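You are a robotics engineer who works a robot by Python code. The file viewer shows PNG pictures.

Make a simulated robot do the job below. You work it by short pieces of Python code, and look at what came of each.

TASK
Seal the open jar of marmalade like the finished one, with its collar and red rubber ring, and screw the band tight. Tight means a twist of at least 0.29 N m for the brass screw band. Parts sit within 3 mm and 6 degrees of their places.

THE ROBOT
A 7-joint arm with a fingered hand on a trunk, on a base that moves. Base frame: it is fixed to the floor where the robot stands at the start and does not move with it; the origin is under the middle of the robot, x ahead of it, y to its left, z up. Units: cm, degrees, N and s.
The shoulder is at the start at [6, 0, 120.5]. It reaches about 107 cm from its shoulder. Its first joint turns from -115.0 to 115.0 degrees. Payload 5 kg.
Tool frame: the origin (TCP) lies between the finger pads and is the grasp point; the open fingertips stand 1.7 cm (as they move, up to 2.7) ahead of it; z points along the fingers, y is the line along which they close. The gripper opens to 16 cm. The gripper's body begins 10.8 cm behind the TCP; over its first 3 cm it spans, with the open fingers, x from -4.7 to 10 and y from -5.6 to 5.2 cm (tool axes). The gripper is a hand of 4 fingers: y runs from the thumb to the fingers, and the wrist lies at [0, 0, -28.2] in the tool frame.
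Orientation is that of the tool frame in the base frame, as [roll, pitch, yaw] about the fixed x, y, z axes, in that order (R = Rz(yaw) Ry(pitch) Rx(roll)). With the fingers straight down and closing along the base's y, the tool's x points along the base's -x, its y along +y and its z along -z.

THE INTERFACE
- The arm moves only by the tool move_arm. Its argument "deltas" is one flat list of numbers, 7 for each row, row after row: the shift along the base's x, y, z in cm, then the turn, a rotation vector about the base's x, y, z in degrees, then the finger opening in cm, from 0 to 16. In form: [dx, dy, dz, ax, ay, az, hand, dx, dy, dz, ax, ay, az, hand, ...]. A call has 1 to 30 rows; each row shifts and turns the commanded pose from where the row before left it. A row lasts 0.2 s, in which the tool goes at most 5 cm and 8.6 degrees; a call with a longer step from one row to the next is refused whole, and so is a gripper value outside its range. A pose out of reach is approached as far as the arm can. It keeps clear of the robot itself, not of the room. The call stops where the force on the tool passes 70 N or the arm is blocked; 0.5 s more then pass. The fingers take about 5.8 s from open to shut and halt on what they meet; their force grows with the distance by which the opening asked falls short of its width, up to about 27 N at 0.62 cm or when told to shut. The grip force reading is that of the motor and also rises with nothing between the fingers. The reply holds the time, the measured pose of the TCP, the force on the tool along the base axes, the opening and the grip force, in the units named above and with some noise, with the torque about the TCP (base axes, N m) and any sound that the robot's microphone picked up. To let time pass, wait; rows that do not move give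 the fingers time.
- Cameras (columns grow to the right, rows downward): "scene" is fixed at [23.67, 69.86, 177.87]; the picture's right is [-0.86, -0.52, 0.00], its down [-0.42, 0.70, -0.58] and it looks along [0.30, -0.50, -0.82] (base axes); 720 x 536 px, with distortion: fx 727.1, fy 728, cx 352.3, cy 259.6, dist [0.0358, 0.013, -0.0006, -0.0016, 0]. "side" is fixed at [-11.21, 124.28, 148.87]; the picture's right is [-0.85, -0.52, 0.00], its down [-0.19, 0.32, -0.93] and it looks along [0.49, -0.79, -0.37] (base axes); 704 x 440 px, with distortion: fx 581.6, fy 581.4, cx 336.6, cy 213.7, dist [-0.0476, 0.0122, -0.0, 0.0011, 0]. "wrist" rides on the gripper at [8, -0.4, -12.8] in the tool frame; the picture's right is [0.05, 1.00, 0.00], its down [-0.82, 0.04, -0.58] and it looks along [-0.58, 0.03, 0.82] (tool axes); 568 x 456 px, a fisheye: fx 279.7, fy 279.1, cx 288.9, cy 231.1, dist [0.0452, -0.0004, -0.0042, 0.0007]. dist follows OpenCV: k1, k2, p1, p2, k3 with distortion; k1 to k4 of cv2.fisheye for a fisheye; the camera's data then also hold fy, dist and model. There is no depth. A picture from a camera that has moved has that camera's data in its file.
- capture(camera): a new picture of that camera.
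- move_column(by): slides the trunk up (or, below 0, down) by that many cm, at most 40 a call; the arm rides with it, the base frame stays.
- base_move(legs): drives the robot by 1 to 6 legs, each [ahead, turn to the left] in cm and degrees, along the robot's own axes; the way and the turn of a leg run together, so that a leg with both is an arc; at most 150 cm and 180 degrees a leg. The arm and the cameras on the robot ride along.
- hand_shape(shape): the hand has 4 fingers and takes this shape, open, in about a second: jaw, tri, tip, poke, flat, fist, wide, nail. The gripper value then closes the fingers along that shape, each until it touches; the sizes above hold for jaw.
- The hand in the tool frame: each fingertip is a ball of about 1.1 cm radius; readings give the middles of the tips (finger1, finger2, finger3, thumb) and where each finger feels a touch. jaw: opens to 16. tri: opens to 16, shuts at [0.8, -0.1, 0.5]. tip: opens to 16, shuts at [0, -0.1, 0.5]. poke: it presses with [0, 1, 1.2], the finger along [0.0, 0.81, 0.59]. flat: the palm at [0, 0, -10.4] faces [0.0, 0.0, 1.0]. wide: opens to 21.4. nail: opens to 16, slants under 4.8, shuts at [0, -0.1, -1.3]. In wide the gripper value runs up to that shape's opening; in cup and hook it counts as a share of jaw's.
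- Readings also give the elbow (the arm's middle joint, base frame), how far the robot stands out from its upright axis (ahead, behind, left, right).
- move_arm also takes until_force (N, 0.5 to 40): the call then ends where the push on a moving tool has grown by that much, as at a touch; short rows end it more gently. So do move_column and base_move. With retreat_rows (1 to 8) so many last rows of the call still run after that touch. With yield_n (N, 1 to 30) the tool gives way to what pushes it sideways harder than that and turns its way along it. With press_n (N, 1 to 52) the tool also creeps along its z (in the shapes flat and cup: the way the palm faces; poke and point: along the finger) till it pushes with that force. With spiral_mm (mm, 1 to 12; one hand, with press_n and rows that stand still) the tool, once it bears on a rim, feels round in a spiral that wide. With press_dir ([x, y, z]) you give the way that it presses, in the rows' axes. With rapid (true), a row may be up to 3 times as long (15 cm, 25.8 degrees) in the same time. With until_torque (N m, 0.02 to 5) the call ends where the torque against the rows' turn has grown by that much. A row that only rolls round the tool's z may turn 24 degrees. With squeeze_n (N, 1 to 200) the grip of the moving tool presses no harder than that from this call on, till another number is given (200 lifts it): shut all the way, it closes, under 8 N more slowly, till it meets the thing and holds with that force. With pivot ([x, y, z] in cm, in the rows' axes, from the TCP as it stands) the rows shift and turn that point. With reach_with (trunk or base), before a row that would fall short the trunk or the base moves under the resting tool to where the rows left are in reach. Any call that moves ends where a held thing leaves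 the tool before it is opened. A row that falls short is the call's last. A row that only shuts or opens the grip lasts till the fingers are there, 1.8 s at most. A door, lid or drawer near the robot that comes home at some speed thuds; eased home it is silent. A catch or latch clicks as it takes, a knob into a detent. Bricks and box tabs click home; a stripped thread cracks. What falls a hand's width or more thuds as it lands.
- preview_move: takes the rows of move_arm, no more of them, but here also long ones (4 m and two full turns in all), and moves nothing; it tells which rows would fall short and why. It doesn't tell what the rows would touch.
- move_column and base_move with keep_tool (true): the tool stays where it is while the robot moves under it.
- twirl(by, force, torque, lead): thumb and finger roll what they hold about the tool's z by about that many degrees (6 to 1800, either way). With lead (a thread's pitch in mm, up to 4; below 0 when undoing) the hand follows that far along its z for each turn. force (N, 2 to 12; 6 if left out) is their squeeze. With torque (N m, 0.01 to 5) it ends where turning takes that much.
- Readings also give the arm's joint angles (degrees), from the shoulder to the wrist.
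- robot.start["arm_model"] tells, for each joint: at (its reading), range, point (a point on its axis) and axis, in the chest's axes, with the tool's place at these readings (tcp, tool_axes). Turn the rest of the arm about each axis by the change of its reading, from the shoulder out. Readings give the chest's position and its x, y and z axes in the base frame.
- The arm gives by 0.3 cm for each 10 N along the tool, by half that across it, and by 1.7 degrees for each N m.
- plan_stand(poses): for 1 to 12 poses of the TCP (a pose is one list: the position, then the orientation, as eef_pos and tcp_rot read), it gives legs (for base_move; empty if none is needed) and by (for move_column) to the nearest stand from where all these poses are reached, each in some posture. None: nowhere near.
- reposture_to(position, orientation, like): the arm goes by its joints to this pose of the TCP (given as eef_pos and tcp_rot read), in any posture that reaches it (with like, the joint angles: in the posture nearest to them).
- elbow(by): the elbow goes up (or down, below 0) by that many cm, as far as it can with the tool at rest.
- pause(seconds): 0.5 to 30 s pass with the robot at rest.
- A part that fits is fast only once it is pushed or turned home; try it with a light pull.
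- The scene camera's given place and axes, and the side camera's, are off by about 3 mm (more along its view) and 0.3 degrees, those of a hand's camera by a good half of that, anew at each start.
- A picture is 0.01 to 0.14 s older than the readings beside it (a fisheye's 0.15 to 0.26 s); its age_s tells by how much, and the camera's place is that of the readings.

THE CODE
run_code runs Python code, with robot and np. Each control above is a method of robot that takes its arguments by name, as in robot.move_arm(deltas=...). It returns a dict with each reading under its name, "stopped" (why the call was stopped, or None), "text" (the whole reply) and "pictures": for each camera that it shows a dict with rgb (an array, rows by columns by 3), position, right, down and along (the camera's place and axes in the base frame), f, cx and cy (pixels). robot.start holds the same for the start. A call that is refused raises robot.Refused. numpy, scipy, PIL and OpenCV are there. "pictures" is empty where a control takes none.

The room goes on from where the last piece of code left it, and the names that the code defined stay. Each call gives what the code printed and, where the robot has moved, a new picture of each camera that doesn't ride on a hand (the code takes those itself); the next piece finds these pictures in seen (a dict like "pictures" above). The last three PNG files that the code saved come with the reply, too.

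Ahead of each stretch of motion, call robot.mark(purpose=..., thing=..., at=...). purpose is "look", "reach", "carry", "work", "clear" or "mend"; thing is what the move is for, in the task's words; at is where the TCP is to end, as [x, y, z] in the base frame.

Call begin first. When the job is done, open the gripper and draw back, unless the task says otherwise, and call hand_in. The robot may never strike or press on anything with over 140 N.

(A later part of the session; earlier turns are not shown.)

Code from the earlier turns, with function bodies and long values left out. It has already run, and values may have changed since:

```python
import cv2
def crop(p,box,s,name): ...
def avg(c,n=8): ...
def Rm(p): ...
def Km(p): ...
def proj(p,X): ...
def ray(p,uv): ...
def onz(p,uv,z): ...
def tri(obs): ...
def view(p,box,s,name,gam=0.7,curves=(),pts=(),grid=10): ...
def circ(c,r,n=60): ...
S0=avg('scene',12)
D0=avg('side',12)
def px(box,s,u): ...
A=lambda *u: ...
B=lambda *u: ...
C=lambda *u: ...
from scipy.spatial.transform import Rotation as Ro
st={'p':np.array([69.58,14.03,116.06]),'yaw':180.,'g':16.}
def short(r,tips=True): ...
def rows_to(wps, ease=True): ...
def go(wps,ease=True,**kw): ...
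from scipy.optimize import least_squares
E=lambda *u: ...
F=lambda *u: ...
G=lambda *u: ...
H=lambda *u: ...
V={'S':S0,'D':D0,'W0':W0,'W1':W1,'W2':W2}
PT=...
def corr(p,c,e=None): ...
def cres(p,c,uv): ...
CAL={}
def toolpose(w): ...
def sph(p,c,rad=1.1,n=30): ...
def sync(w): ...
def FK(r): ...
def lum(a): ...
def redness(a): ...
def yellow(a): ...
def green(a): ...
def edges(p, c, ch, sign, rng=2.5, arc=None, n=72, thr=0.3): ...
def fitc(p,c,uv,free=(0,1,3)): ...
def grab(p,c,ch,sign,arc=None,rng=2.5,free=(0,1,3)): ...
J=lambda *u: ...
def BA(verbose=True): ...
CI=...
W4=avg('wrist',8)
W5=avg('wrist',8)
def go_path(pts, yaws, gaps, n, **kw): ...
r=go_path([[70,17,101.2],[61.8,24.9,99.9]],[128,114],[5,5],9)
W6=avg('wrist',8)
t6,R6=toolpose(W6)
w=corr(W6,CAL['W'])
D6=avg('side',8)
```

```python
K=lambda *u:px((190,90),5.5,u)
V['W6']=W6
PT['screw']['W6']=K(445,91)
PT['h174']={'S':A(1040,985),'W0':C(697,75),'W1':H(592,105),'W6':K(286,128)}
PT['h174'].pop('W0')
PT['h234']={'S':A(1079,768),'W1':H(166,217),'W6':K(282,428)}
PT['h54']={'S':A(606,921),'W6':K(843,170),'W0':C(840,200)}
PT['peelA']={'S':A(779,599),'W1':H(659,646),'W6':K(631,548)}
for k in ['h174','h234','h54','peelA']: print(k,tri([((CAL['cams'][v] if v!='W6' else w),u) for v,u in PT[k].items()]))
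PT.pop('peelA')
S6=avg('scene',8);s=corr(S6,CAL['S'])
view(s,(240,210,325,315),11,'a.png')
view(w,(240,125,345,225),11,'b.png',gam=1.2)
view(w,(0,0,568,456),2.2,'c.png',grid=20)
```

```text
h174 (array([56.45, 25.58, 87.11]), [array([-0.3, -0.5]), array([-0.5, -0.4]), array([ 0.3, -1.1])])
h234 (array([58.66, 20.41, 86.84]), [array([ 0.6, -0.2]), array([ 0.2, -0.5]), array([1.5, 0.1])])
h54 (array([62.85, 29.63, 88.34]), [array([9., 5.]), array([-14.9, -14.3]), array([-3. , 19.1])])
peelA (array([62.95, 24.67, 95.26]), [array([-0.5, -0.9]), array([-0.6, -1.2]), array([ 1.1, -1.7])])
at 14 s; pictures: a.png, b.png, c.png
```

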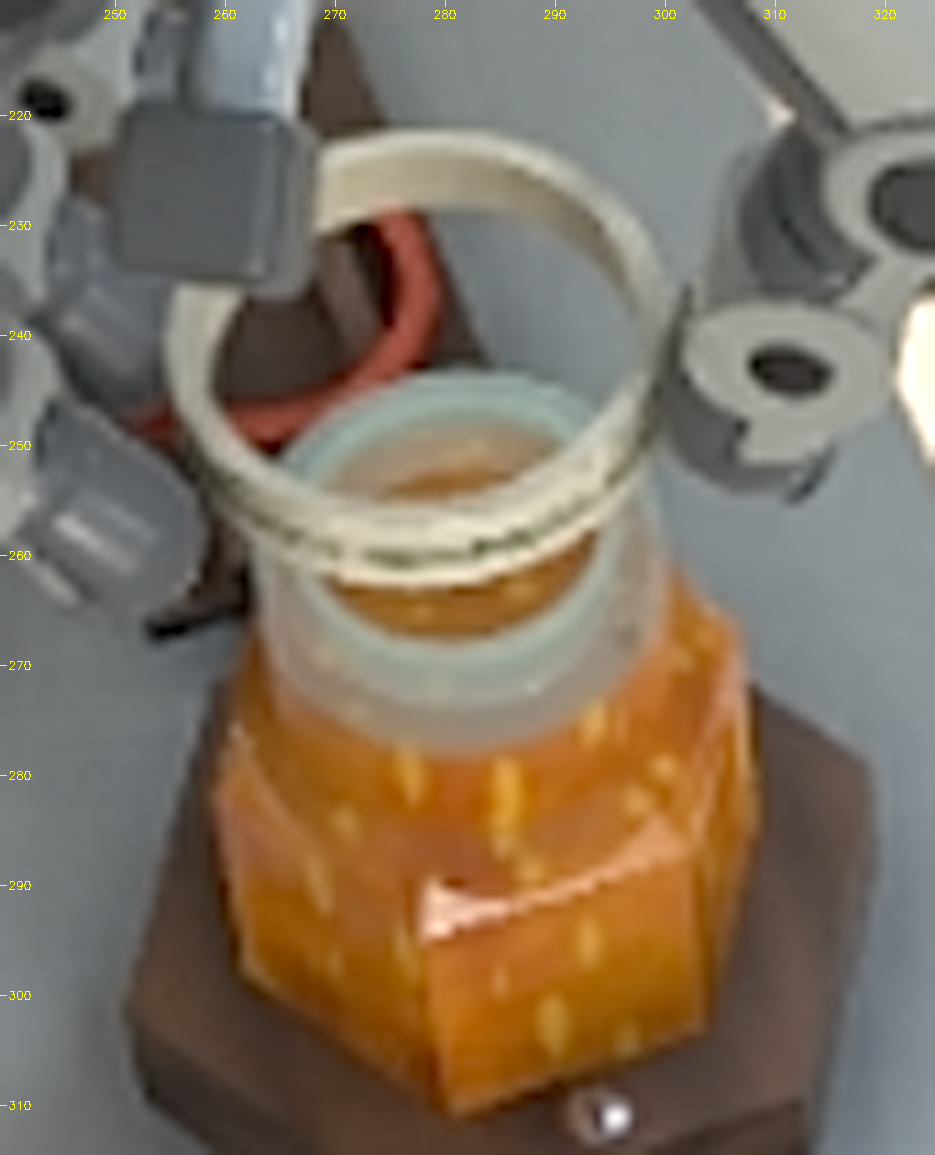

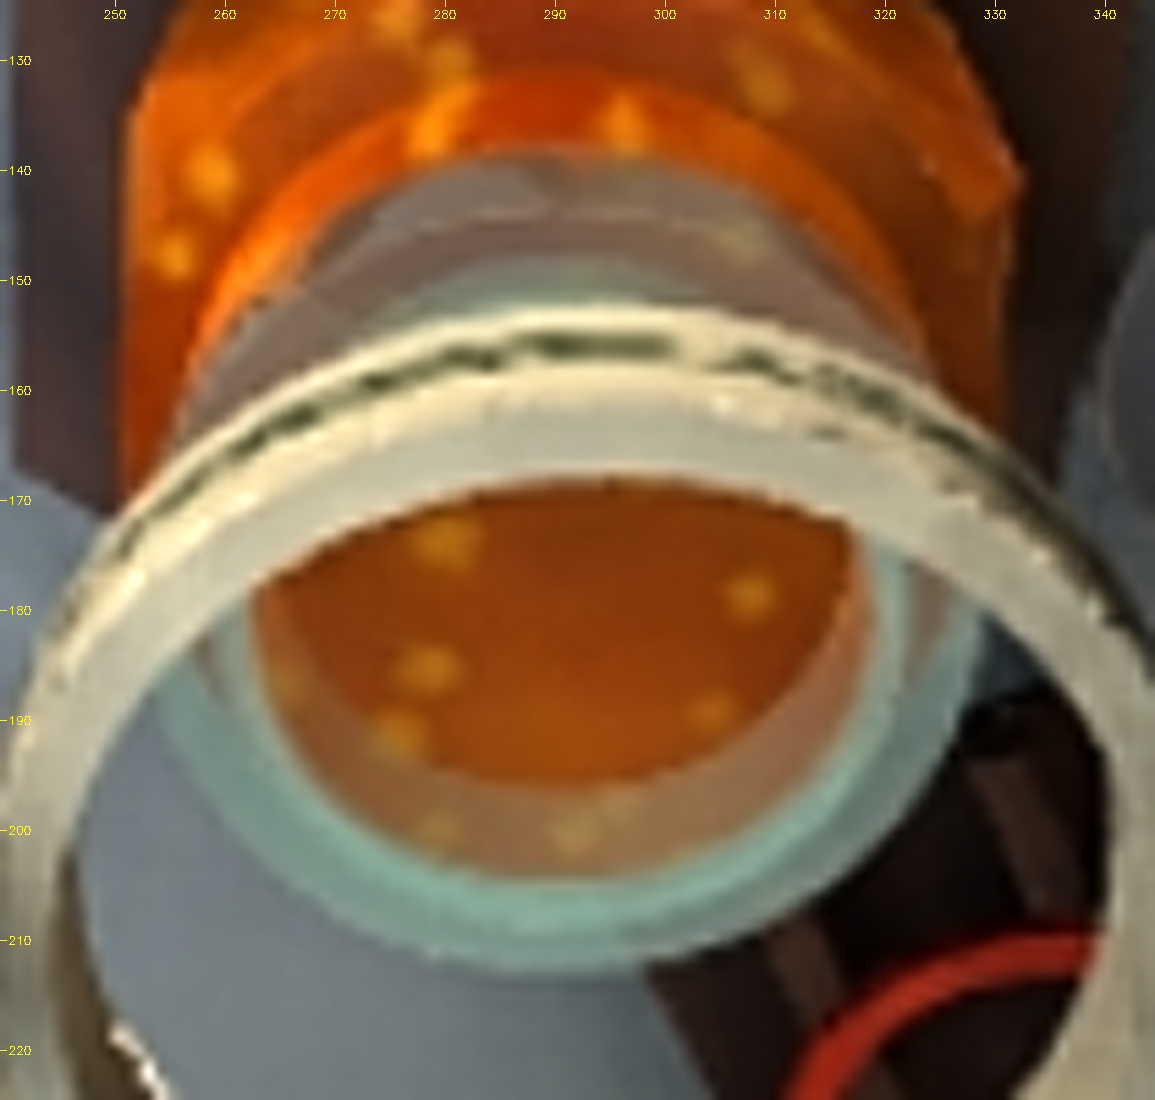

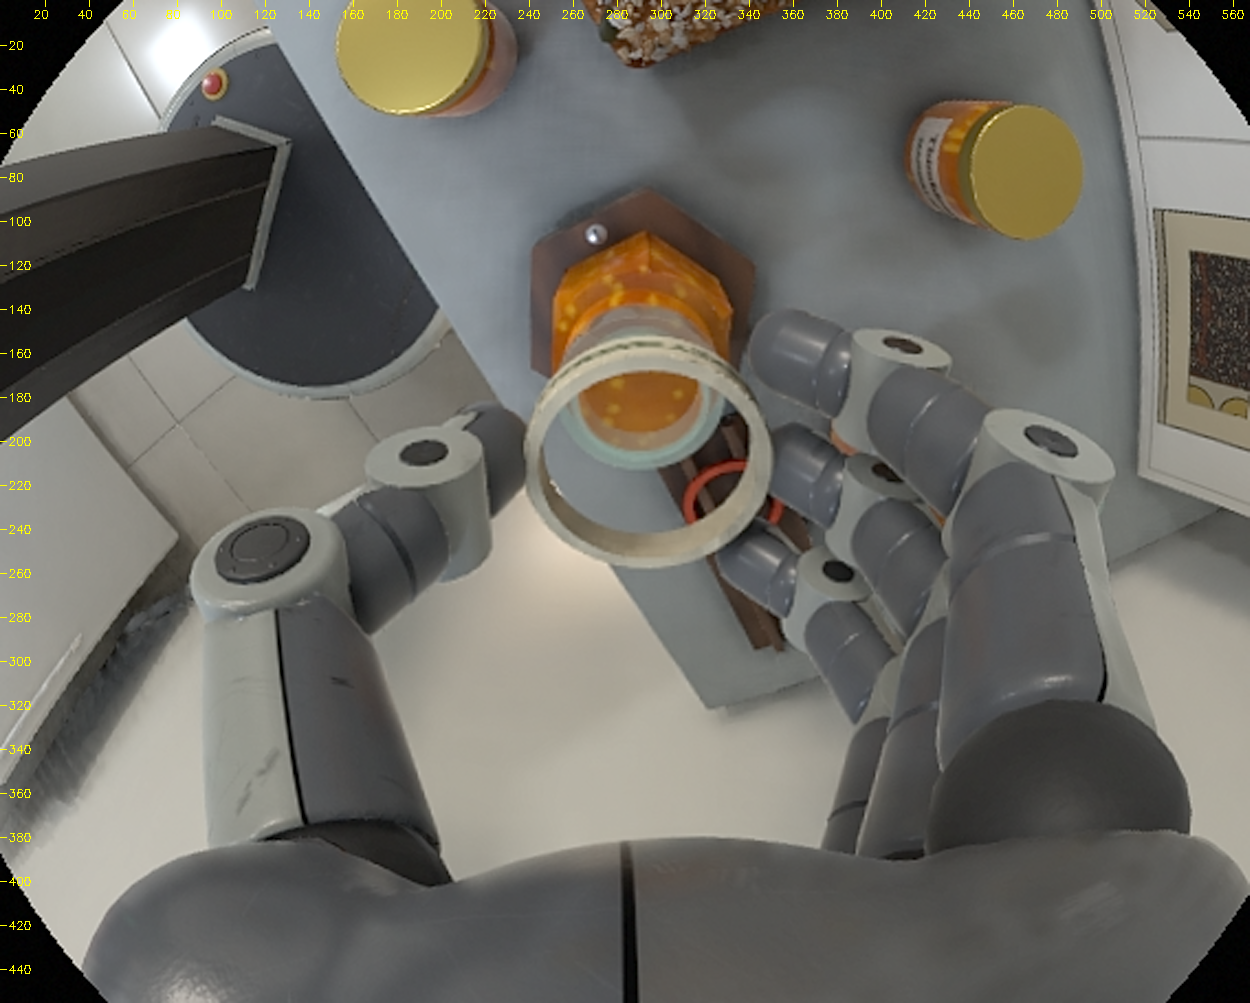

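```python
PT['h54'].pop('W0');PT.pop('jar',None);PT.pop('red',None)
L_=lambda *u:px((0,0),2.2,u)
PT['rackC']['W6']=L_(758,649)
cs=dict(CAL['cams']);cs['W6']=w
CI['neck']=dict(init=[61.81,24.91,95.65,2.48],obs={})
CI['lipI']=dict(init=[61.81,24.91,95.9,1.85],obs={})
CI['sj1']=dict(init=[70.9,37.9,91.3,2.7],obs={})
Gc=lambda a:a[...,1]
for v in ['S','W0','W1','W6']:
    print(v)
    CI['neck']['obs'][v]=grab(cs[v],CI['neck']['init'],Gc,-1,arc=(180,80 if v!='W6' else 72),free=(0,1))
    CI['lipI']['obs'][v]=grab(cs[v],CI['lipI']['init'],green,1,arc=(180,85) if v=='W6' else None)
CI.pop('sj1')
CI['redO']['obs']['W6']=grab(cs['W6'],CAL['circ']['redO'],redness,-1,arc=[(40,55)],free=(0,1))
BA()
w6=CAL['cams']['W6']
view(w6,(190,90,400,280),5.5,'a.png',grid=20,pts=np.vstack([CI[k]['obs']['W6'] for k in ['neck','lipI','redO']]),curves=[circ(CAL['circ'][k],CAL['circ'][k][3]) for k in ['neck','lipI','redO']])
```

```text
S
   [61.79 24.94 95.65  2.48] 31 rms 0.22
   [61.65 25.08 95.9   1.77] 53 rms 0.18
W0
   [61.79 24.9  95.65  2.48] 32 rms 0.27
   [61.68 24.8  95.9   1.77] 57 rms 0.15
W1
   [61.82 24.95 95.65  2.48] 31 rms 0.2
   [61.83 24.83 95.9   1.81] 72 rms 0.12
W6
   [61.74 24.78 95.65  2.48] 28 rms 0.27
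   [61.65 24.96 95.9   1.87] 34 rms 0.2
   [70.73 17.99 86.49  2.6 ] 21 rms 0.14
cost 90.24776710694121 1791
S [ 0.14  0.04 -0.76  0.21 -0.23  0.27] D [-0.13  0.06 -0.11  0.16  0.2  -0.15] W [-0.05  0.02  0.1   0.05 -0.08  0.03] [0.1  0.11 0.16 0.1  0.09 0.12]
W0 [-0.01  0.13  0.05  0.03  0.02 -0.04] tool [ 52.7   14.   116.14]
W1 [ 0.11 -0.4  -0.41 -0.07  0.01 -0.06] tool [ 69.06  13.97 116.01]
W2 [-0.03 -0.1   0.02 -0.03 -0.06  0.12] tool [ 76.88  13.03 100.64]
W3 [-0.04  0.13 -0.01  0.    0.02 -0.01] tool [77.46 12.92 89.38]
W6 [ 0.05 -0.04  0.03  0.02  0.   -0.03] tool [61.73 24.86 99.78]
rackA [69.26 23.06 85.19] [0.1  0.11 0.22] {'S': (-0.2, 0.2), 'W0': (0.1, 0.3), 'W1': (0.5, -0.1), 'W2': (-0.4, 0.3)}
rackB [65.66 18.29 85.22] [0.1  0.11 0.24] {'W0': (0.1, 0.1), 'W1': (0.1, -0.2), 'W2': (-0.0, 0.2)}
rackC [79.04  8.16 85.26] [0.12 0.12 0.23] {'S': (-0.2, -0.3), 'W0': (-0.1, -0.1), 'W1': (-0.1, 0.2), 'W2': (0.3, -0.0), 'W3': (0.1, -0.3), 'W6': (-1.7, 0.4)}
rackD [82.59 12.92 85.32] [0.15 0.12 0.27] {'S': (-0.5, -0.6), 'W1': (-0.1, 0.4), 'W2': (0.1, -0.3), 'W3': (-0.3, -0.3)}
rail1 [79.95  9.56 86.26] [0.13 0.13 0.24] {'W0': (-0.4, 0.6), 'W1': (-0.3, -0.2), 'W2': (0.3, -0.3), 'S': (0.1, -0.3), 'W3': (0.0, -0.2)}
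rail2 [81.57 11.6  86.19] [0.14 0.13 0.26] {'W1': (-0.3, 0.1), 'W2': (0.3, -0.3), 'S': (-0.1, -0.1), 'W3': (-0.2, 0.0)}
rail3 [66.72 19.6  86.18] [0.1  0.11 0.24] {'W0': (-0.0, -0.2), 'W1': (0.3, 0.3), 'W2': (-0.2, 0.1)}
rail4 [68.27 21.71 85.86] [0.1  0.12 0.26] {'W0': (-0.6, 0.4), 'W1': (0.2, -1.0), 'W2': (0.3, 0.1)}
poster [94.68 32.18 84.79] [0.48 0.28 0.57] {'W2': (0.1, -0.5), 'W1': (-0.5, 0.7), 'W0': (-0.2, -0.1)}
screw [58.58 27.32 87.35] [0.1  0.12 0.22] {'S': (-0.2, -0.1), 'W0': (-0.0, -0.1), 'W6': (-0.1, 0.0)}
collar [77.47 13.05 87.24] [0.12 0.11 0.23] {'S': (-0.1, -0.1), 'W0': (0.1, -0.1), 'D': (0.5, 0.2), 'W1': (0.0, 0.3), 'W2': (-0.0, -0.0)}
fin [75.82 25.72 96.81] [0.1  0.11 0.2 ] {'S': (0.2, -0.2), 'W0': (0.0, -0.1), 'D': (-0.1, 0.1), 'W1': (0.1, -0.1), 'W2': (0.1, 0.1)}
band [38.31 38.44 87.32] [0.12 0.15 0.21] {'S': (0.0, 0.0), 'D': (-0.1, -0.0), 'W0': (-0.0, -0.0)}
lid [90.43 27.42 85.83] [0.14 0.12 0.23] {'S': (0.1, 0.2), 'D': (-0.2, -0.2), 'W1': (-0.2, 0.2), 'W2': (0.0, -0.1)}
knob [90.41 27.35 87.62] [0.15 0.13 0.23] {'S': (0.0, -0.0), 'D': (-0.1, -0.0), 'W2': (-0.0, -0.0)}
h174 [56.46 25.63 87.09] [0.1  0.12 0.23] {'S': (-0.6, -0.4), 'W1': (-0.6, 0.1), 'W6': (-0.3, -0.5)}
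h234 [58.62 20.47 86.81] [0.1  0.12 0.22] {'S': (0.5, 0.1), 'W1': (0.2, -0.3), 'W6': (0.5, 0.3)}
h54 [64.93 29.18 87.29] [0.13 0.12 0.31] {'S': (-0.2, -0.0), 'W6': (-0.1, -0.0)}
redO [70.77 18.11 86.49  2.6 ] [0.1  0.11 0.2  0.01] {'S': 0.26, 'W0': 0.34, 'W1': 0.17, 'W2': 0.15, 'W3': 0.22, 'W6': 0.16}
redI [70.78 18.11 86.55  2.14] [0.1  0.11 0.2  0.01] {'S': 0.17, 'W0': 0.39, 'W1': 0.18, 'W2': 0.19, 'W3': 0.2}
finO [75.83 25.77 96.84  2.99] [0.1  0.11 0.19 0.01] {'S': 0.17, 'W0': 0.35, 'W1': 0.43, 'W2': 0.27}
colO [77.51 13.02 87.25  3.09] [0.1  0.11 0.2  0.01] {'S': 0.15, 'W0': 0.26, 'W1': 0.24, 'W2': 0.25, 'W3': 0.28}
neck [61.75 24.94 95.5   2.58] [0.09 0.11 0.2  0.03] {'S': 0.11, 'W0': 0.14, 'W1': 0.11, 'W6': 0.16}
lipI [61.75 24.94 95.7   1.82] [0.09 0.11 0.18 0.01] {'S': 0.32, 'W0': 0.26, 'W1': 0.14, 'W6': 0.43}
at 14 s; pictures: a.png
```

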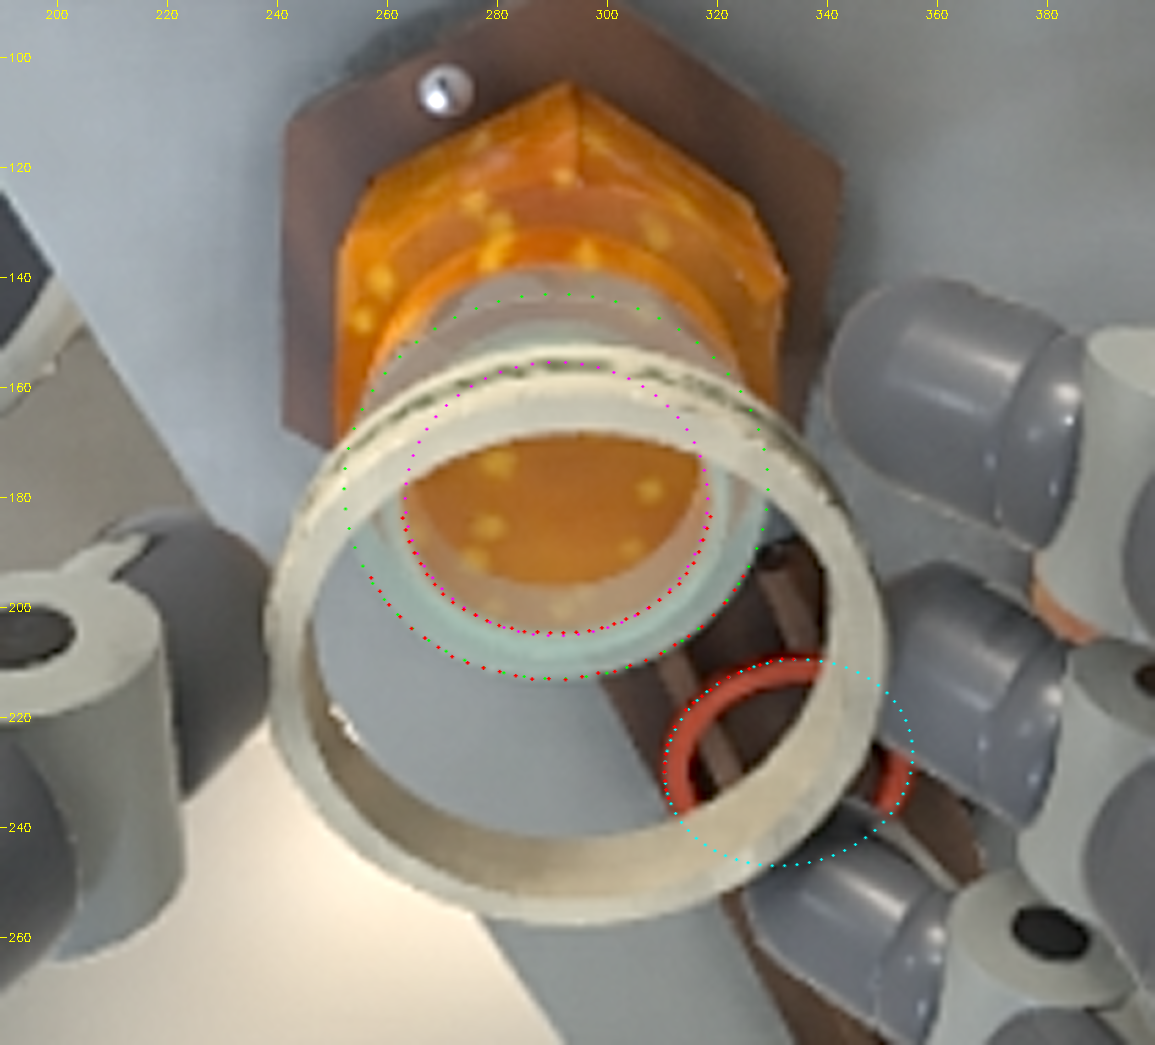

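```python
def tcirc(c,tilt,dz,r,t):
    R=Ro.from_rotvec(np.radians([tilt[0],tilt[1],0])).as_matrix()
    return np.array(c[:3])+np.c_[r*np.cos(t),r*np.sin(t),np.full(len(t),dz)]@R.T
def tres(p,c,tilt,dz,r,uv):
    R=Ro.from_rotvec(np.radians([tilt[0],tilt[1],0])).as_matrix()
    q=dict(p);q['position']=(p['position']-c[:3])@R
    q['right'],q['down'],q['along']=Rm(p)@R
    return cres(q,[0,0,dz,r],uv)
s6=corr(S6,CAL['S']);d6=corr(D6,CAL['D'])
c0=np.array([61.9,24.95,99.7])
Bc=lambda a:a[...,0]-a[...,2]
Rc=lambda a:a[...,0]
ob=[]
ob.append((w6,0,0,grab(w6,[*c0,3.07],Rc,-1,arc=[(180,30),(130,25)],free=(0,1),rng=3)))
ob.append((w6,0,1,grab(w6,[*c0,2.63],Gc,1,arc=(0,75),free=(0,1),rng=3)))
ob.append((w6,1,1,grab(w6,[*(c0-[0,0,1]),2.63],Rc,1,arc=(180,70),free=(0,1),rng=3)))
ob.append((w6,1,0,grab(w6,[*(c0-[0,0,1]),3.07],Gc,-1,arc=(0,40),free=(0,1),rng=2)))
ob.append((w6,0,0,grab(w6,[*c0,3.07],Rc,-1,arc=[(90,15),(-90,15)],free=(0,1,),rng=2)))
ob.append((s6,0,0,grab(s6,[*c0,3.07],Rc,-1,arc=[(150,45),(-80,20)],free=(0,1))))
ob.append((s6,0,1,grab(s6,[*c0,2.63],Gc,1,arc=[(0,75)],free=(0,1))))
ob.append((s6,1,1,grab(s6,[*(c0-[0,0,1]),2.63],Gc,1,arc=[(180,25)],free=(0,1))))
ob.append((s6,1,0,grab(s6,[*(c0-[0,0,1]),3.07],Gc,-1,arc=[(0,35)],free=(0,1),rng=1.5)))
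def f(x,obs):
    return np.concatenate([tres(p,x[:3],x[3:5],-x[5]*b,x[6+i],u) for p,b,i,u in obs]+[[(x[6]-3.07)/.01*.3]])
for o in (ob[:5],ob):
    s_=least_squares(f,np.r_[c0,0,0,1,3.07,2.63],args=(o,),loss='soft_l1',f_scale=.3);print(s_.x.round(2),np.sqrt(np.mean(s_.fun**2)).round(2),(0.3*np.sqrt(np.diag(np.linalg.inv(s_.jac.T@s_.jac)))).round(2))
x=s_.x;tt=np.linspace(0,2*np.pi,60)
cv=[tcirc(x[:3],x[3:5],-x[5]*b,x[6+i],tt) for b in (0,1) for i in (0,1)]
view(w6,(225,135,365,270),8,'a.png',curves=cv,pts=np.vstack([o[3] for o in ob[:5]]))
view(s6,(240,210,325,290),11,'b.png',curves=cv)
view(d6,(265,195,325,255),14,'c.png',curves=cv+[circ([61.75,24.94,95.5],2.56),circ([61.75,24.94,92.5],3.1)])
```

```text
[61.95 24.91 99.7   3.07] 10 rms 0.15
   [61.92 24.98 99.7   2.63] 29 rms 0.4
   [61.96 24.92 98.7   2.63] 16 rms 0.15
   [61.9  25.01 98.7   3.07] 16 rms 0.11
   [61.93 24.95 99.7   3.07] 8 rms 0.23
   [61.96 24.93 99.7   3.07] 26 rms 0.09
   [61.95 24.96 99.7   2.63] 26 rms 0.13
   [61.91 24.89 98.7   2.63] 10 rms 0.1
   [61.89 25.   98.7   3.07] 14 rms 0.09
[ 6.188e+01  2.505e+01  9.988e+01 -5.000e-02 -1.000e-01  1.010e+00
  3.070e+00  2.620e+00] 0.38 [0.02 0.03 0.05 0.3  0.3  0.03 0.01 0.01]
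[61.9  25.01 99.81 -0.18 -0.31  1.05  3.08  2.64] 0.29 [0.01 0.02 0.03 0.26 0.24 0.02 0.01 0.01]
at 14 s; pictures: a.png, b.png, c.png
```

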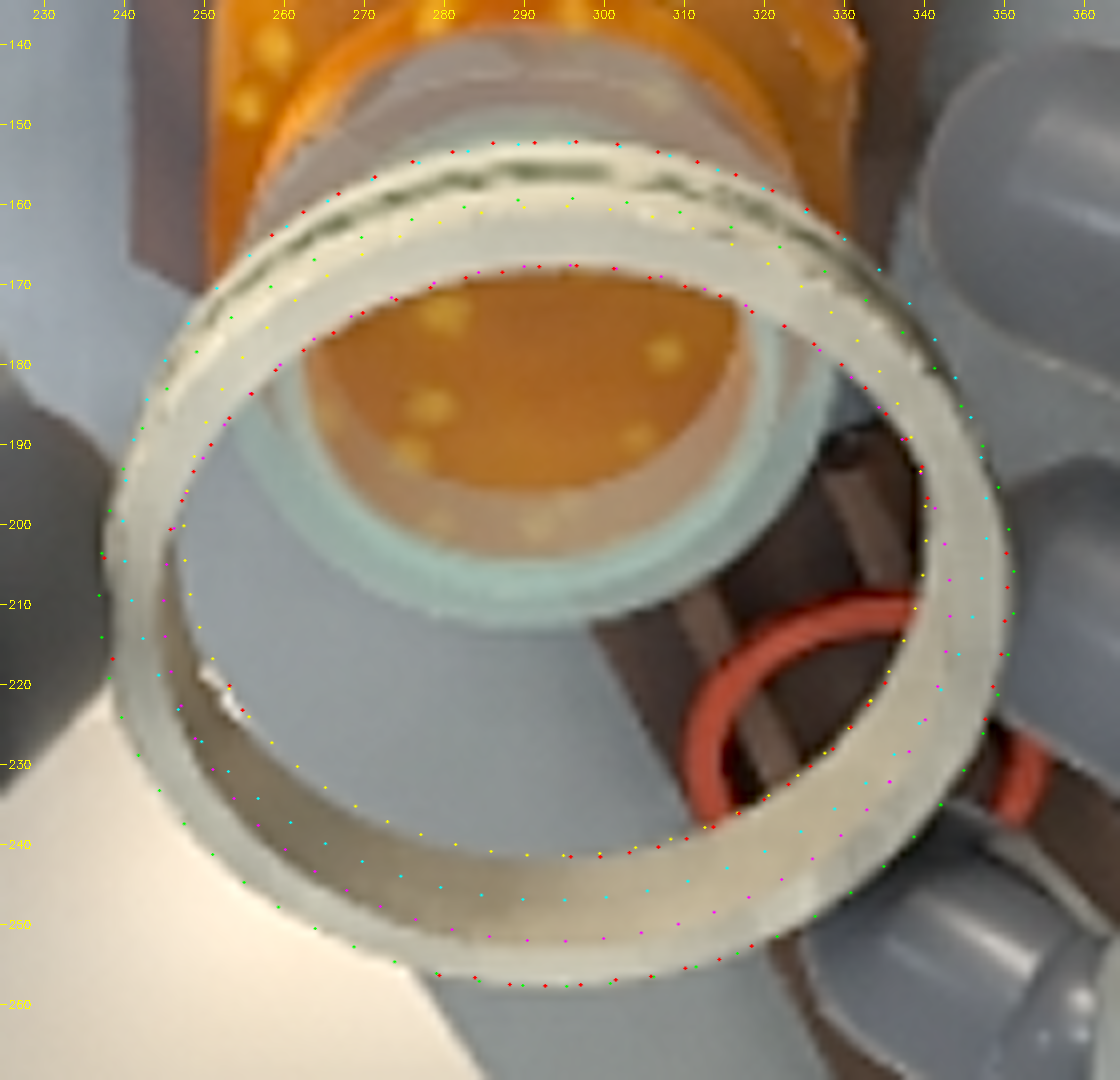

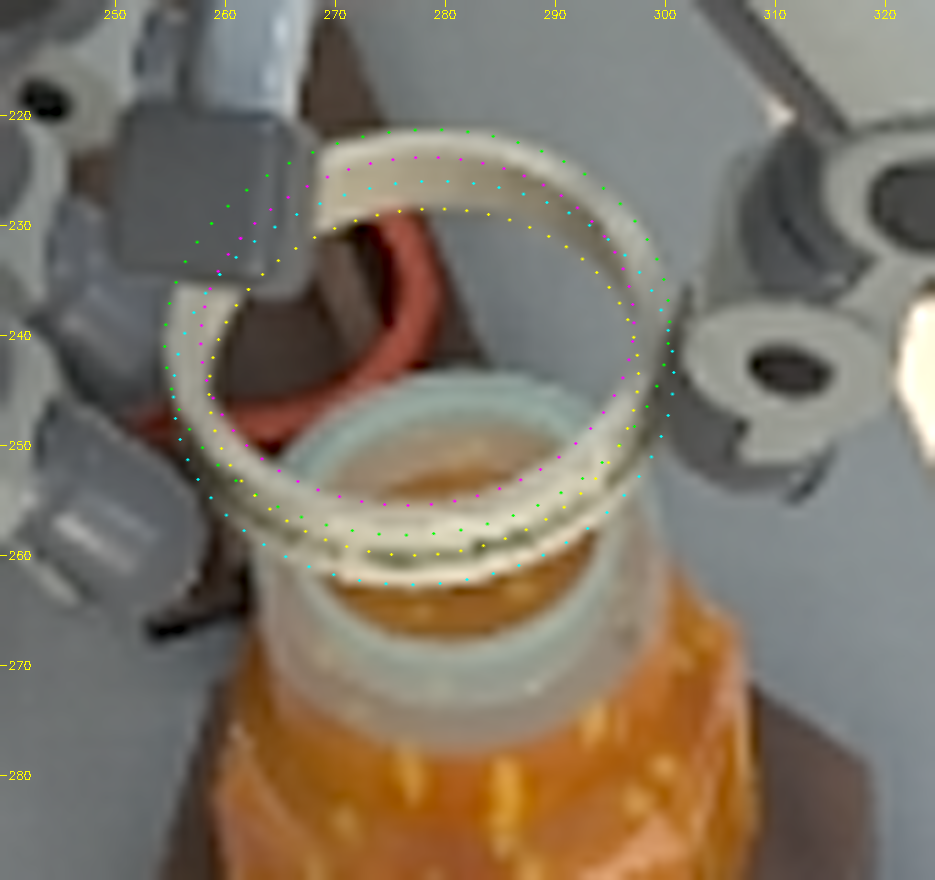

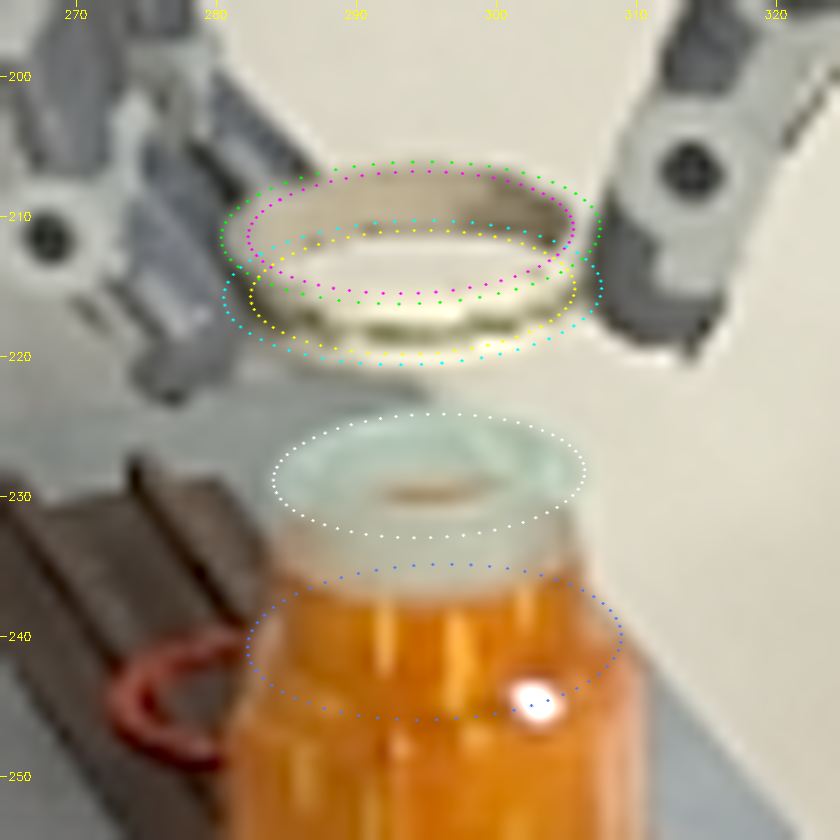

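```python
t6c,R6c=toolpose(corr(W6,CAL['e']['W6']))
col_t=(np.array([61.90,25.0,99.79])-t6c)@R6c;print('collar in tool',col_t)
st['p']=t6c.copy()
r=go([(t6c+[-.15,-.06,-2.85],114,5,4)])
W7=avg('wrist',8);t7,R7=toolpose(W7);print(t7)
S7=avg('scene',8);D7=avg('side',8)
w=corr(W7,CAL['W'])
view(w,(220,90,370,280),6,'a.png',grid=20,curves=[circ([61.75,24.94,95.5],2.58),circ([61.75,24.94,95.7],1.82),np.array([CAL['pts'][k] for k in ['screw','h174','h234','h54']])])
view(S7,(240,220,325,300),11,'b.png')
```

```text
collar in tool [ 0.05381265  0.21392768 -0.01434346]
clock: 15.1
eef_pos: [61.7, 24.82, 97.08]
tcp_rot: [-179.9, -0.3, 114.4]
contact_force: [0.7, -0.3, -0.5]
ft_torque: [0.03, -0.01, -0.03]
finger_gap: 5.11
grip_force: 4.6
fingertips: [[2.98, 3.38, 0.6], [-0.01, 4.05, 0.71], [-3.01, 3.33, 0.56], [-0.05, -3.85, 0.43]]
touch: [-, [0.0, 3.22, 0.75], -, [-0.13, -2.79, 0.39]]
joint angles: [-25.1, 24.4, 8.4, 118.9, -16.3, 43.0, 1.4]
joints allow a turn about the tool's z of: [280.0, -200.0]
[61.75546108 24.75598733 96.96548053]
at 15 s; pictures: scene, side, a.png, b.png
```

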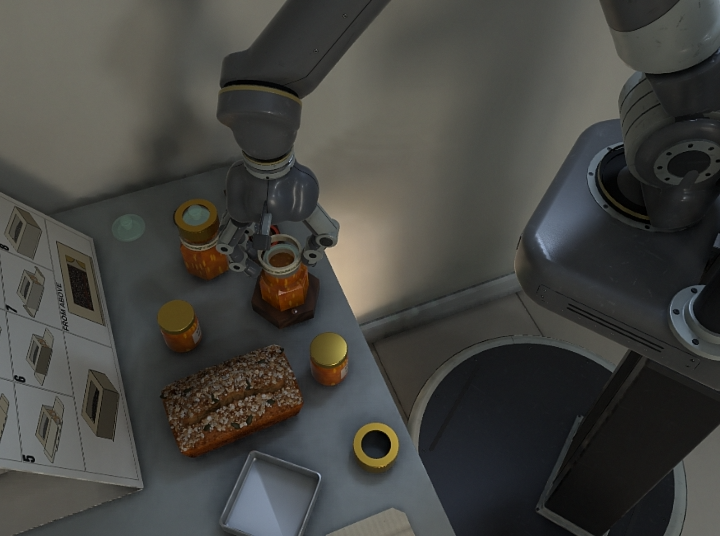

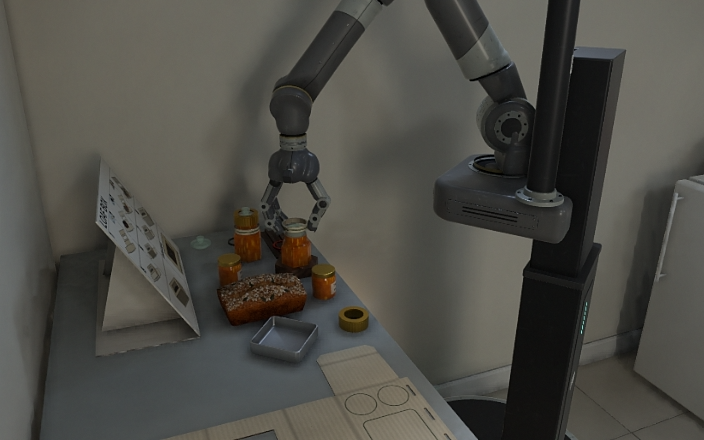

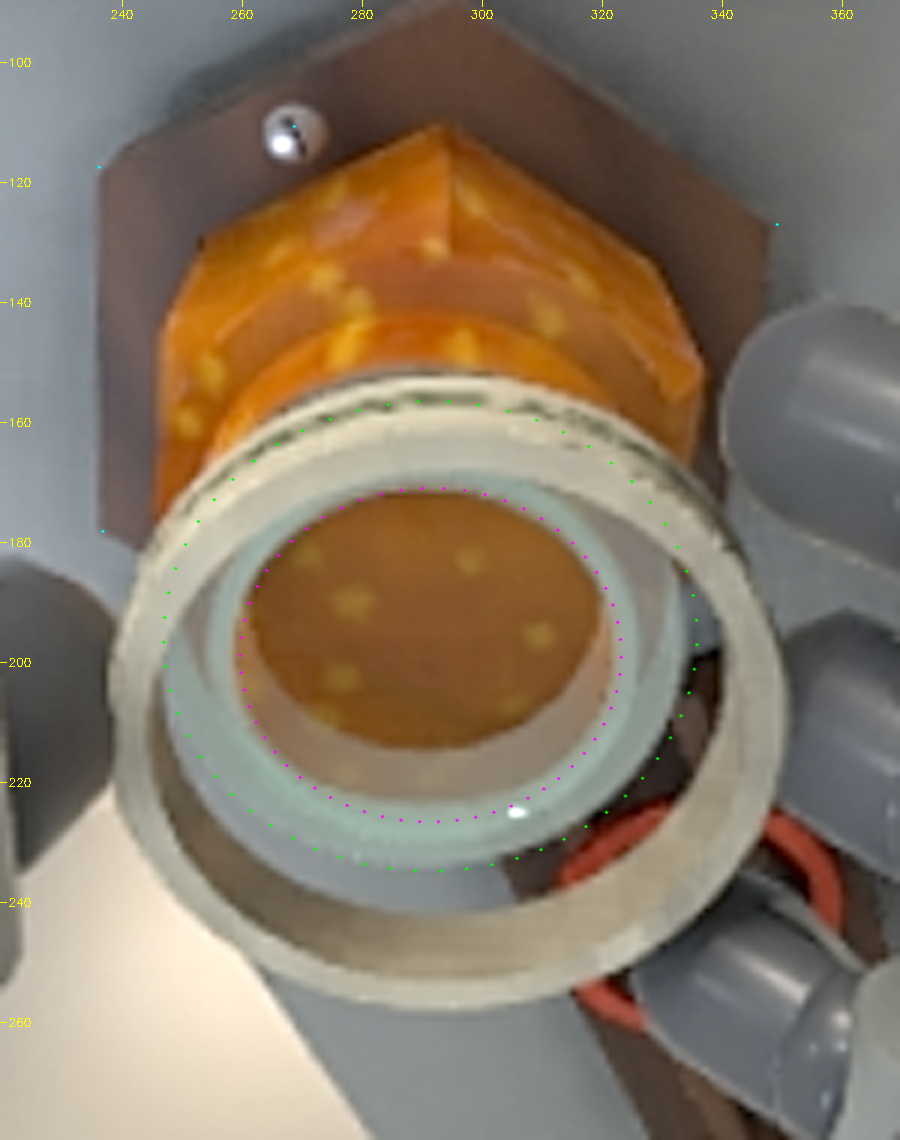

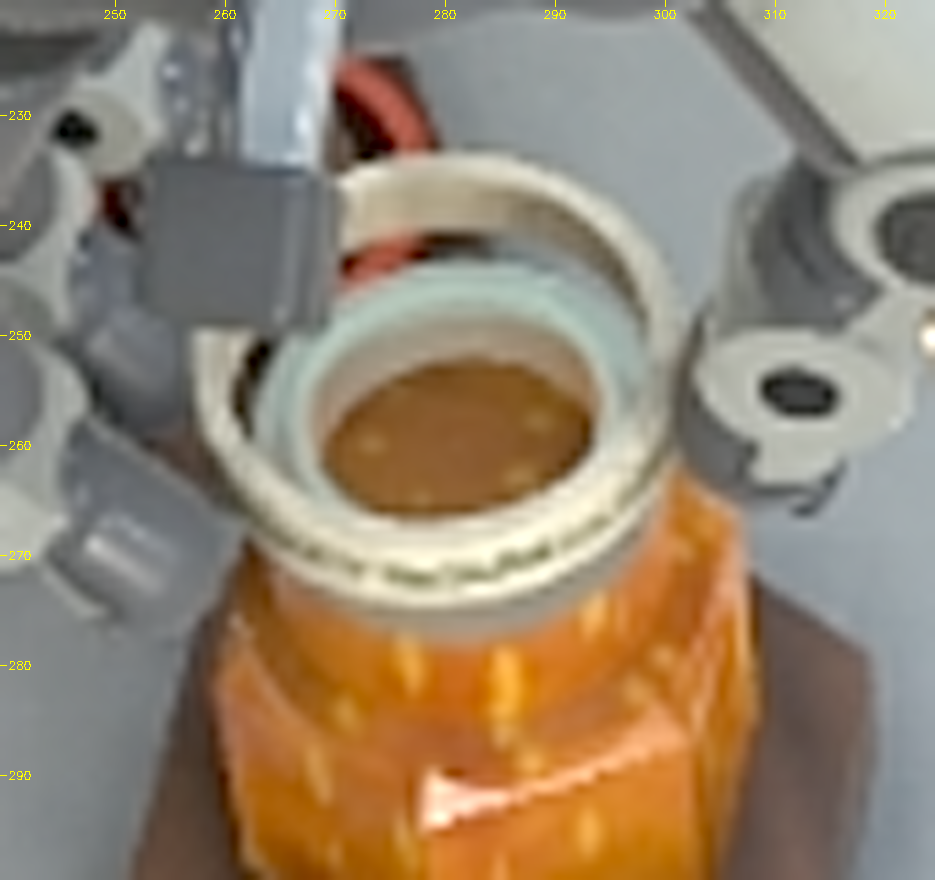

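```python
M_=lambda *u:px((220,90),6,u)
def register(Wv,pts,circs):
    def f(e):
        p=corr(Wv,CAL['W'],e)
        return np.concatenate([e/[.1,.1,.1,.12,.12,.12]]+[(proj(p,CAL['pts'][k])[0]-u)/.6 for k,u in pts.items()]+[cres(p,c,u)/.3*np.sqrt(5/len(u)) for c,u in circs])
    s=least_squares(f,np.zeros(6),loss='soft_l1',f_scale=2);print('reg',s.x.round(2),'cost',round(s.cost,1))
    t,R=toolpose(corr(Wv,s.x));print('tool',t.round(2));return corr(Wv,CAL['W'],s.x),t,R
NK=CAL['circ']['neck'];RD=CAL['circ']['redO']
un=grab(w,NK,Gc,-1,arc=[(180,60),(-110,15),(110,15)],free=(0,1))
ur=grab(w,RD,redness,-1,arc=[(-60,40)],free=(0,1))
w7,t7c,R7c=register(W7,{'screw':M_(294,132),'h174':M_(100,172),'h54':M_(772,229),'h234':M_(100,528)},[(NK,un),(RD,ur)])
print('collar by wrist',(t7c+R7c@col_t).round(2))
s7=corr(S7,CAL['S']);d7=corr(D7,CAL['D']);c0=t7c+R7c@col_t
ob=[]
ob.append((s7,0,0,grab(s7,[*c0,3.08],Rc,-1,arc=[(150,45),(-80,20)],free=(0,1))))
ob.append((s7,1,1,grab(s7,[*(c0-[0,0,1.05]),2.63],Gc,1,arc=[(180,25)],free=(0,1),rng=1.5)))
ob.append((s7,1,0,grab(s7,[*(c0-[0,0,1.05]),3.08],Gc,-1,arc=[(0,35)],free=(0,1),rng=1.5)))
cv=[tcirc(c0,(0,0),-1.05*b,(3.08,2.63)[i],tt) for b in (0,1) for i in (0,1)]
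view(w7,(225,135,365,270),8,'a.png',curves=cv+[circ(NK,NK[3])],pts=np.vstack([un,ur]))
view(d7,(265,205,325,255),14,'c.png',curves=cv)
```

```text
[61.64 24.95 95.5   2.58] 26 rms 0.22
   [70.7  18.11 86.49  2.6 ] 13 rms 0.08
reg [ 0.11  0.04 -0.16 -0.01  0.12  0.03] cost 6.6
tool [61.79 24.84 97.12]
collar by wrist [61.97 24.98 97.13]
   [61.82 25.03 97.13  3.08] 25 rms 0.17
   [61.84 25.   96.08  2.63] 10 rms 0.11
   [61.83 25.1  96.08  3.08] 14 rms 0.08
at 15 s; pictures: a.png, c.png
```

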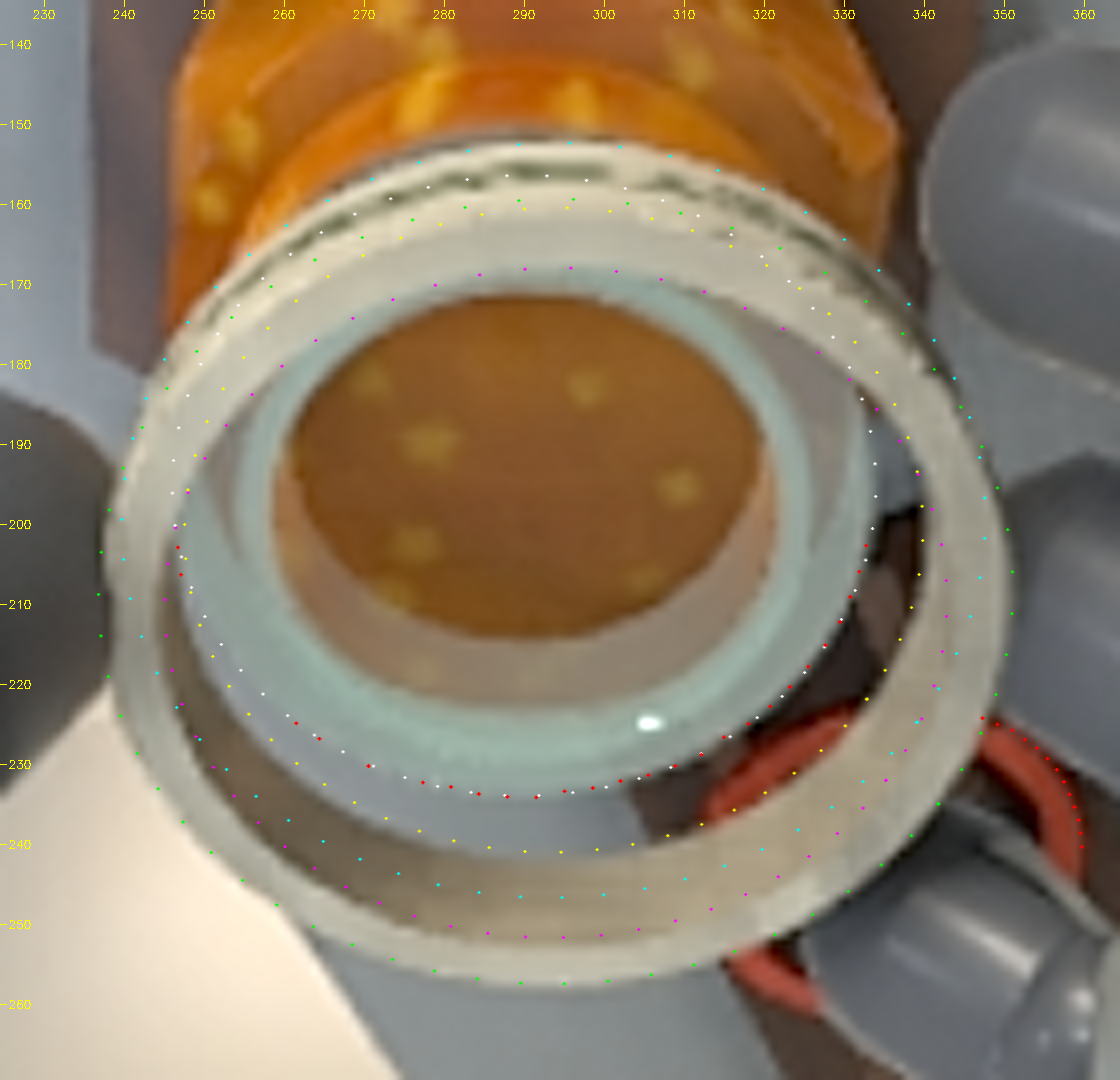

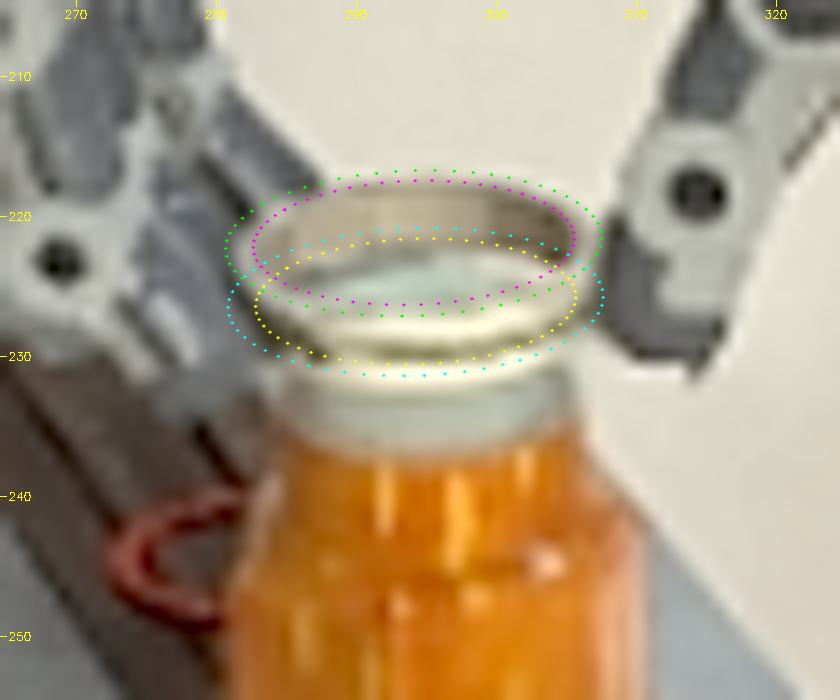

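```python
W7b=avg('wrist',8);print(W7b['position'],W7['position'],np.abs(W7b['f32']-W7['f32']).mean())
def shift(a,b,box):
    x0,y0,x1,y1=box
    A_=a['f32'][y0:y1,x0:x1].mean(2);B_=b['f32'][y0:y1,x0:x1].mean(2)
    M=np.eye(2,3,dtype=np.float32);_,M=cv2.findTransformECC(A_,B_,M,cv2.MOTION_TRANSLATION);return M[:,2].round(2)
print(shift(W7,W7b,(230,90,350,140)))
S7b=avg('scene',8);print(shift(S7,S7b,(300,220,340,270)),shift(S0,S7b,(160,340,350,460)))
D7b=avg('side',8);print(shift(D7,D7b,(262,150,330,215)),shift(D0,D7b,(210,270,370,360)))
# hand shift between the two stops in the fixed cameras
def shift2(a,b,box,init):
    x0,y0,x1,y1=box
    M=np.array([[1,0,x0+init[0]],[0,1,y0+init[1]]],np.float32);_,M=cv2.findTransformECC(a['f32'][y0:y1,x0:x1].mean(2),b['f32'].mean(2),M,cv2.MOTION_TRANSLATION,(3,100,1e-5),None,1);return M[:,2]-[x0,y0]
th=t6c+R6c@np.array([1.3,-4.6,-1.4])
uS=proj(s6,th)[0];uD=proj(d6,th)[0];print(uS,uD)
dS=shift2(S6,S7b,(303,238,318,249),proj(s6,th-[0,0,2.8])[0]-uS);dD=shift2(D6,D7b,(309,201,320,213),proj(d6,th-[0,0,2.8])[0]-uD)
X,e=tri([(s6,uS+dS),(d6,uD+dD)]);print(X-th,e)
```

```text
[ 58.08  31.79 109.84] [ 58.08  31.79 109.84] 0.69154173
[-0.  0.]
[0. 0.] [ 0.01 -0.1 ]
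[-0.  0.] [ 0.01 -0.09]
[311.00202651 244.37782117] [313.68550734 208.34386721]
[ 0.01039726 -0.06953997 -2.8340479 ] [array([ 0.1, -0. ]), array([-0.1, -0. ])]
at 15 s; pictures: none, as the robot has not moved
```

```python
class Track:
    # follows the thumb's last joint in the two fixed cameras
    def __init__(s,S,D,pt,hs=6,hd=6):
        s.S,s.D,s.pt=S,D,np.array(pt);s.s=corr(S,CAL['S']);s.d=corr(D,CAL['D'])
        s.uS=proj(s.s,pt)[0];s.uD=proj(s.d,pt)[0]
        b=lambda u,h:(int(u[0])-h,int(u[1])-h,int(u[0])+h+1,int(u[1])+h)
        s.bS=b(s.uS,hs);s.bD=b(s.uD,hd)
    def __call__(s,S,D,guess):
        dS=shift2(s.S,S,s.bS,proj(s.s,s.pt+guess)[0]-s.uS);dD=shift2(s.D,D,s.bD,proj(s.d,s.pt+guess)[0]-s.uD)
        X,e=tri([(s.s,s.uS+dS),(s.d,s.uD+dD)]);return X-s.pt
trk=Track(S6,D6,th,5,6)
st['p']=t6c+[.02,-.06,-2.83]
r=go([(st['p']+[-.18,-.01,-.2],114,5,2)])
W8=avg('wrist',8);S8=avg('scene',8);D8=avg('side',8)
dd=trk(S8,D8,st['p']-t6c);print('collar by fixed',(np.array([61.90,25.0,99.79])+dd).round(2))
w=corr(W8,CAL['W'])
def fitdirect(Wv,c,uv):
    w=corr(Wv,CAL['W']);t,R=toolpose(Wv);c2,_=fitc(w,c,uv,(0,1));return c2,t,R
un=grab(w,NK,Gc,-1,arc=[(180,60)],free=(0,1),rng=2)
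view(w,(225,135,365,270),8,'a.png',pts=un)
view(S8,(240,220,325,300),11,'b.png')
```

```text
clock: 15.8
eef_pos: [61.5, 24.88, 96.85]
tcp_rot: [180.0, -0.4, 114.3]
contact_force: [0.8, 0.1, 0.3]
ft_torque: [-0.01, 0.0, 0.01]
finger_gap: 5.11
grip_force: 4.0
fingertips: [[2.98, 3.38, 0.6], [-0.01, 4.05, 0.71], [-3.01, 3.33, 0.56], [-0.05, -3.85, 0.43]]
touch: [-, [0.0, 3.19, 0.63], -, [-0.06, -2.77, 0.35]]
joint angles: [-25.1, 24.4, 8.4, 119.2, -16.2, 42.6, 1.6]
joints allow a turn about the tool's z of: [280.0, -200.0]
collar by fixed [61.75 24.94 96.87]
   [61.65 24.87 95.5   2.58] 23 rms 0.14
at 16 s; pictures: scene, side, a.png, b.png
```

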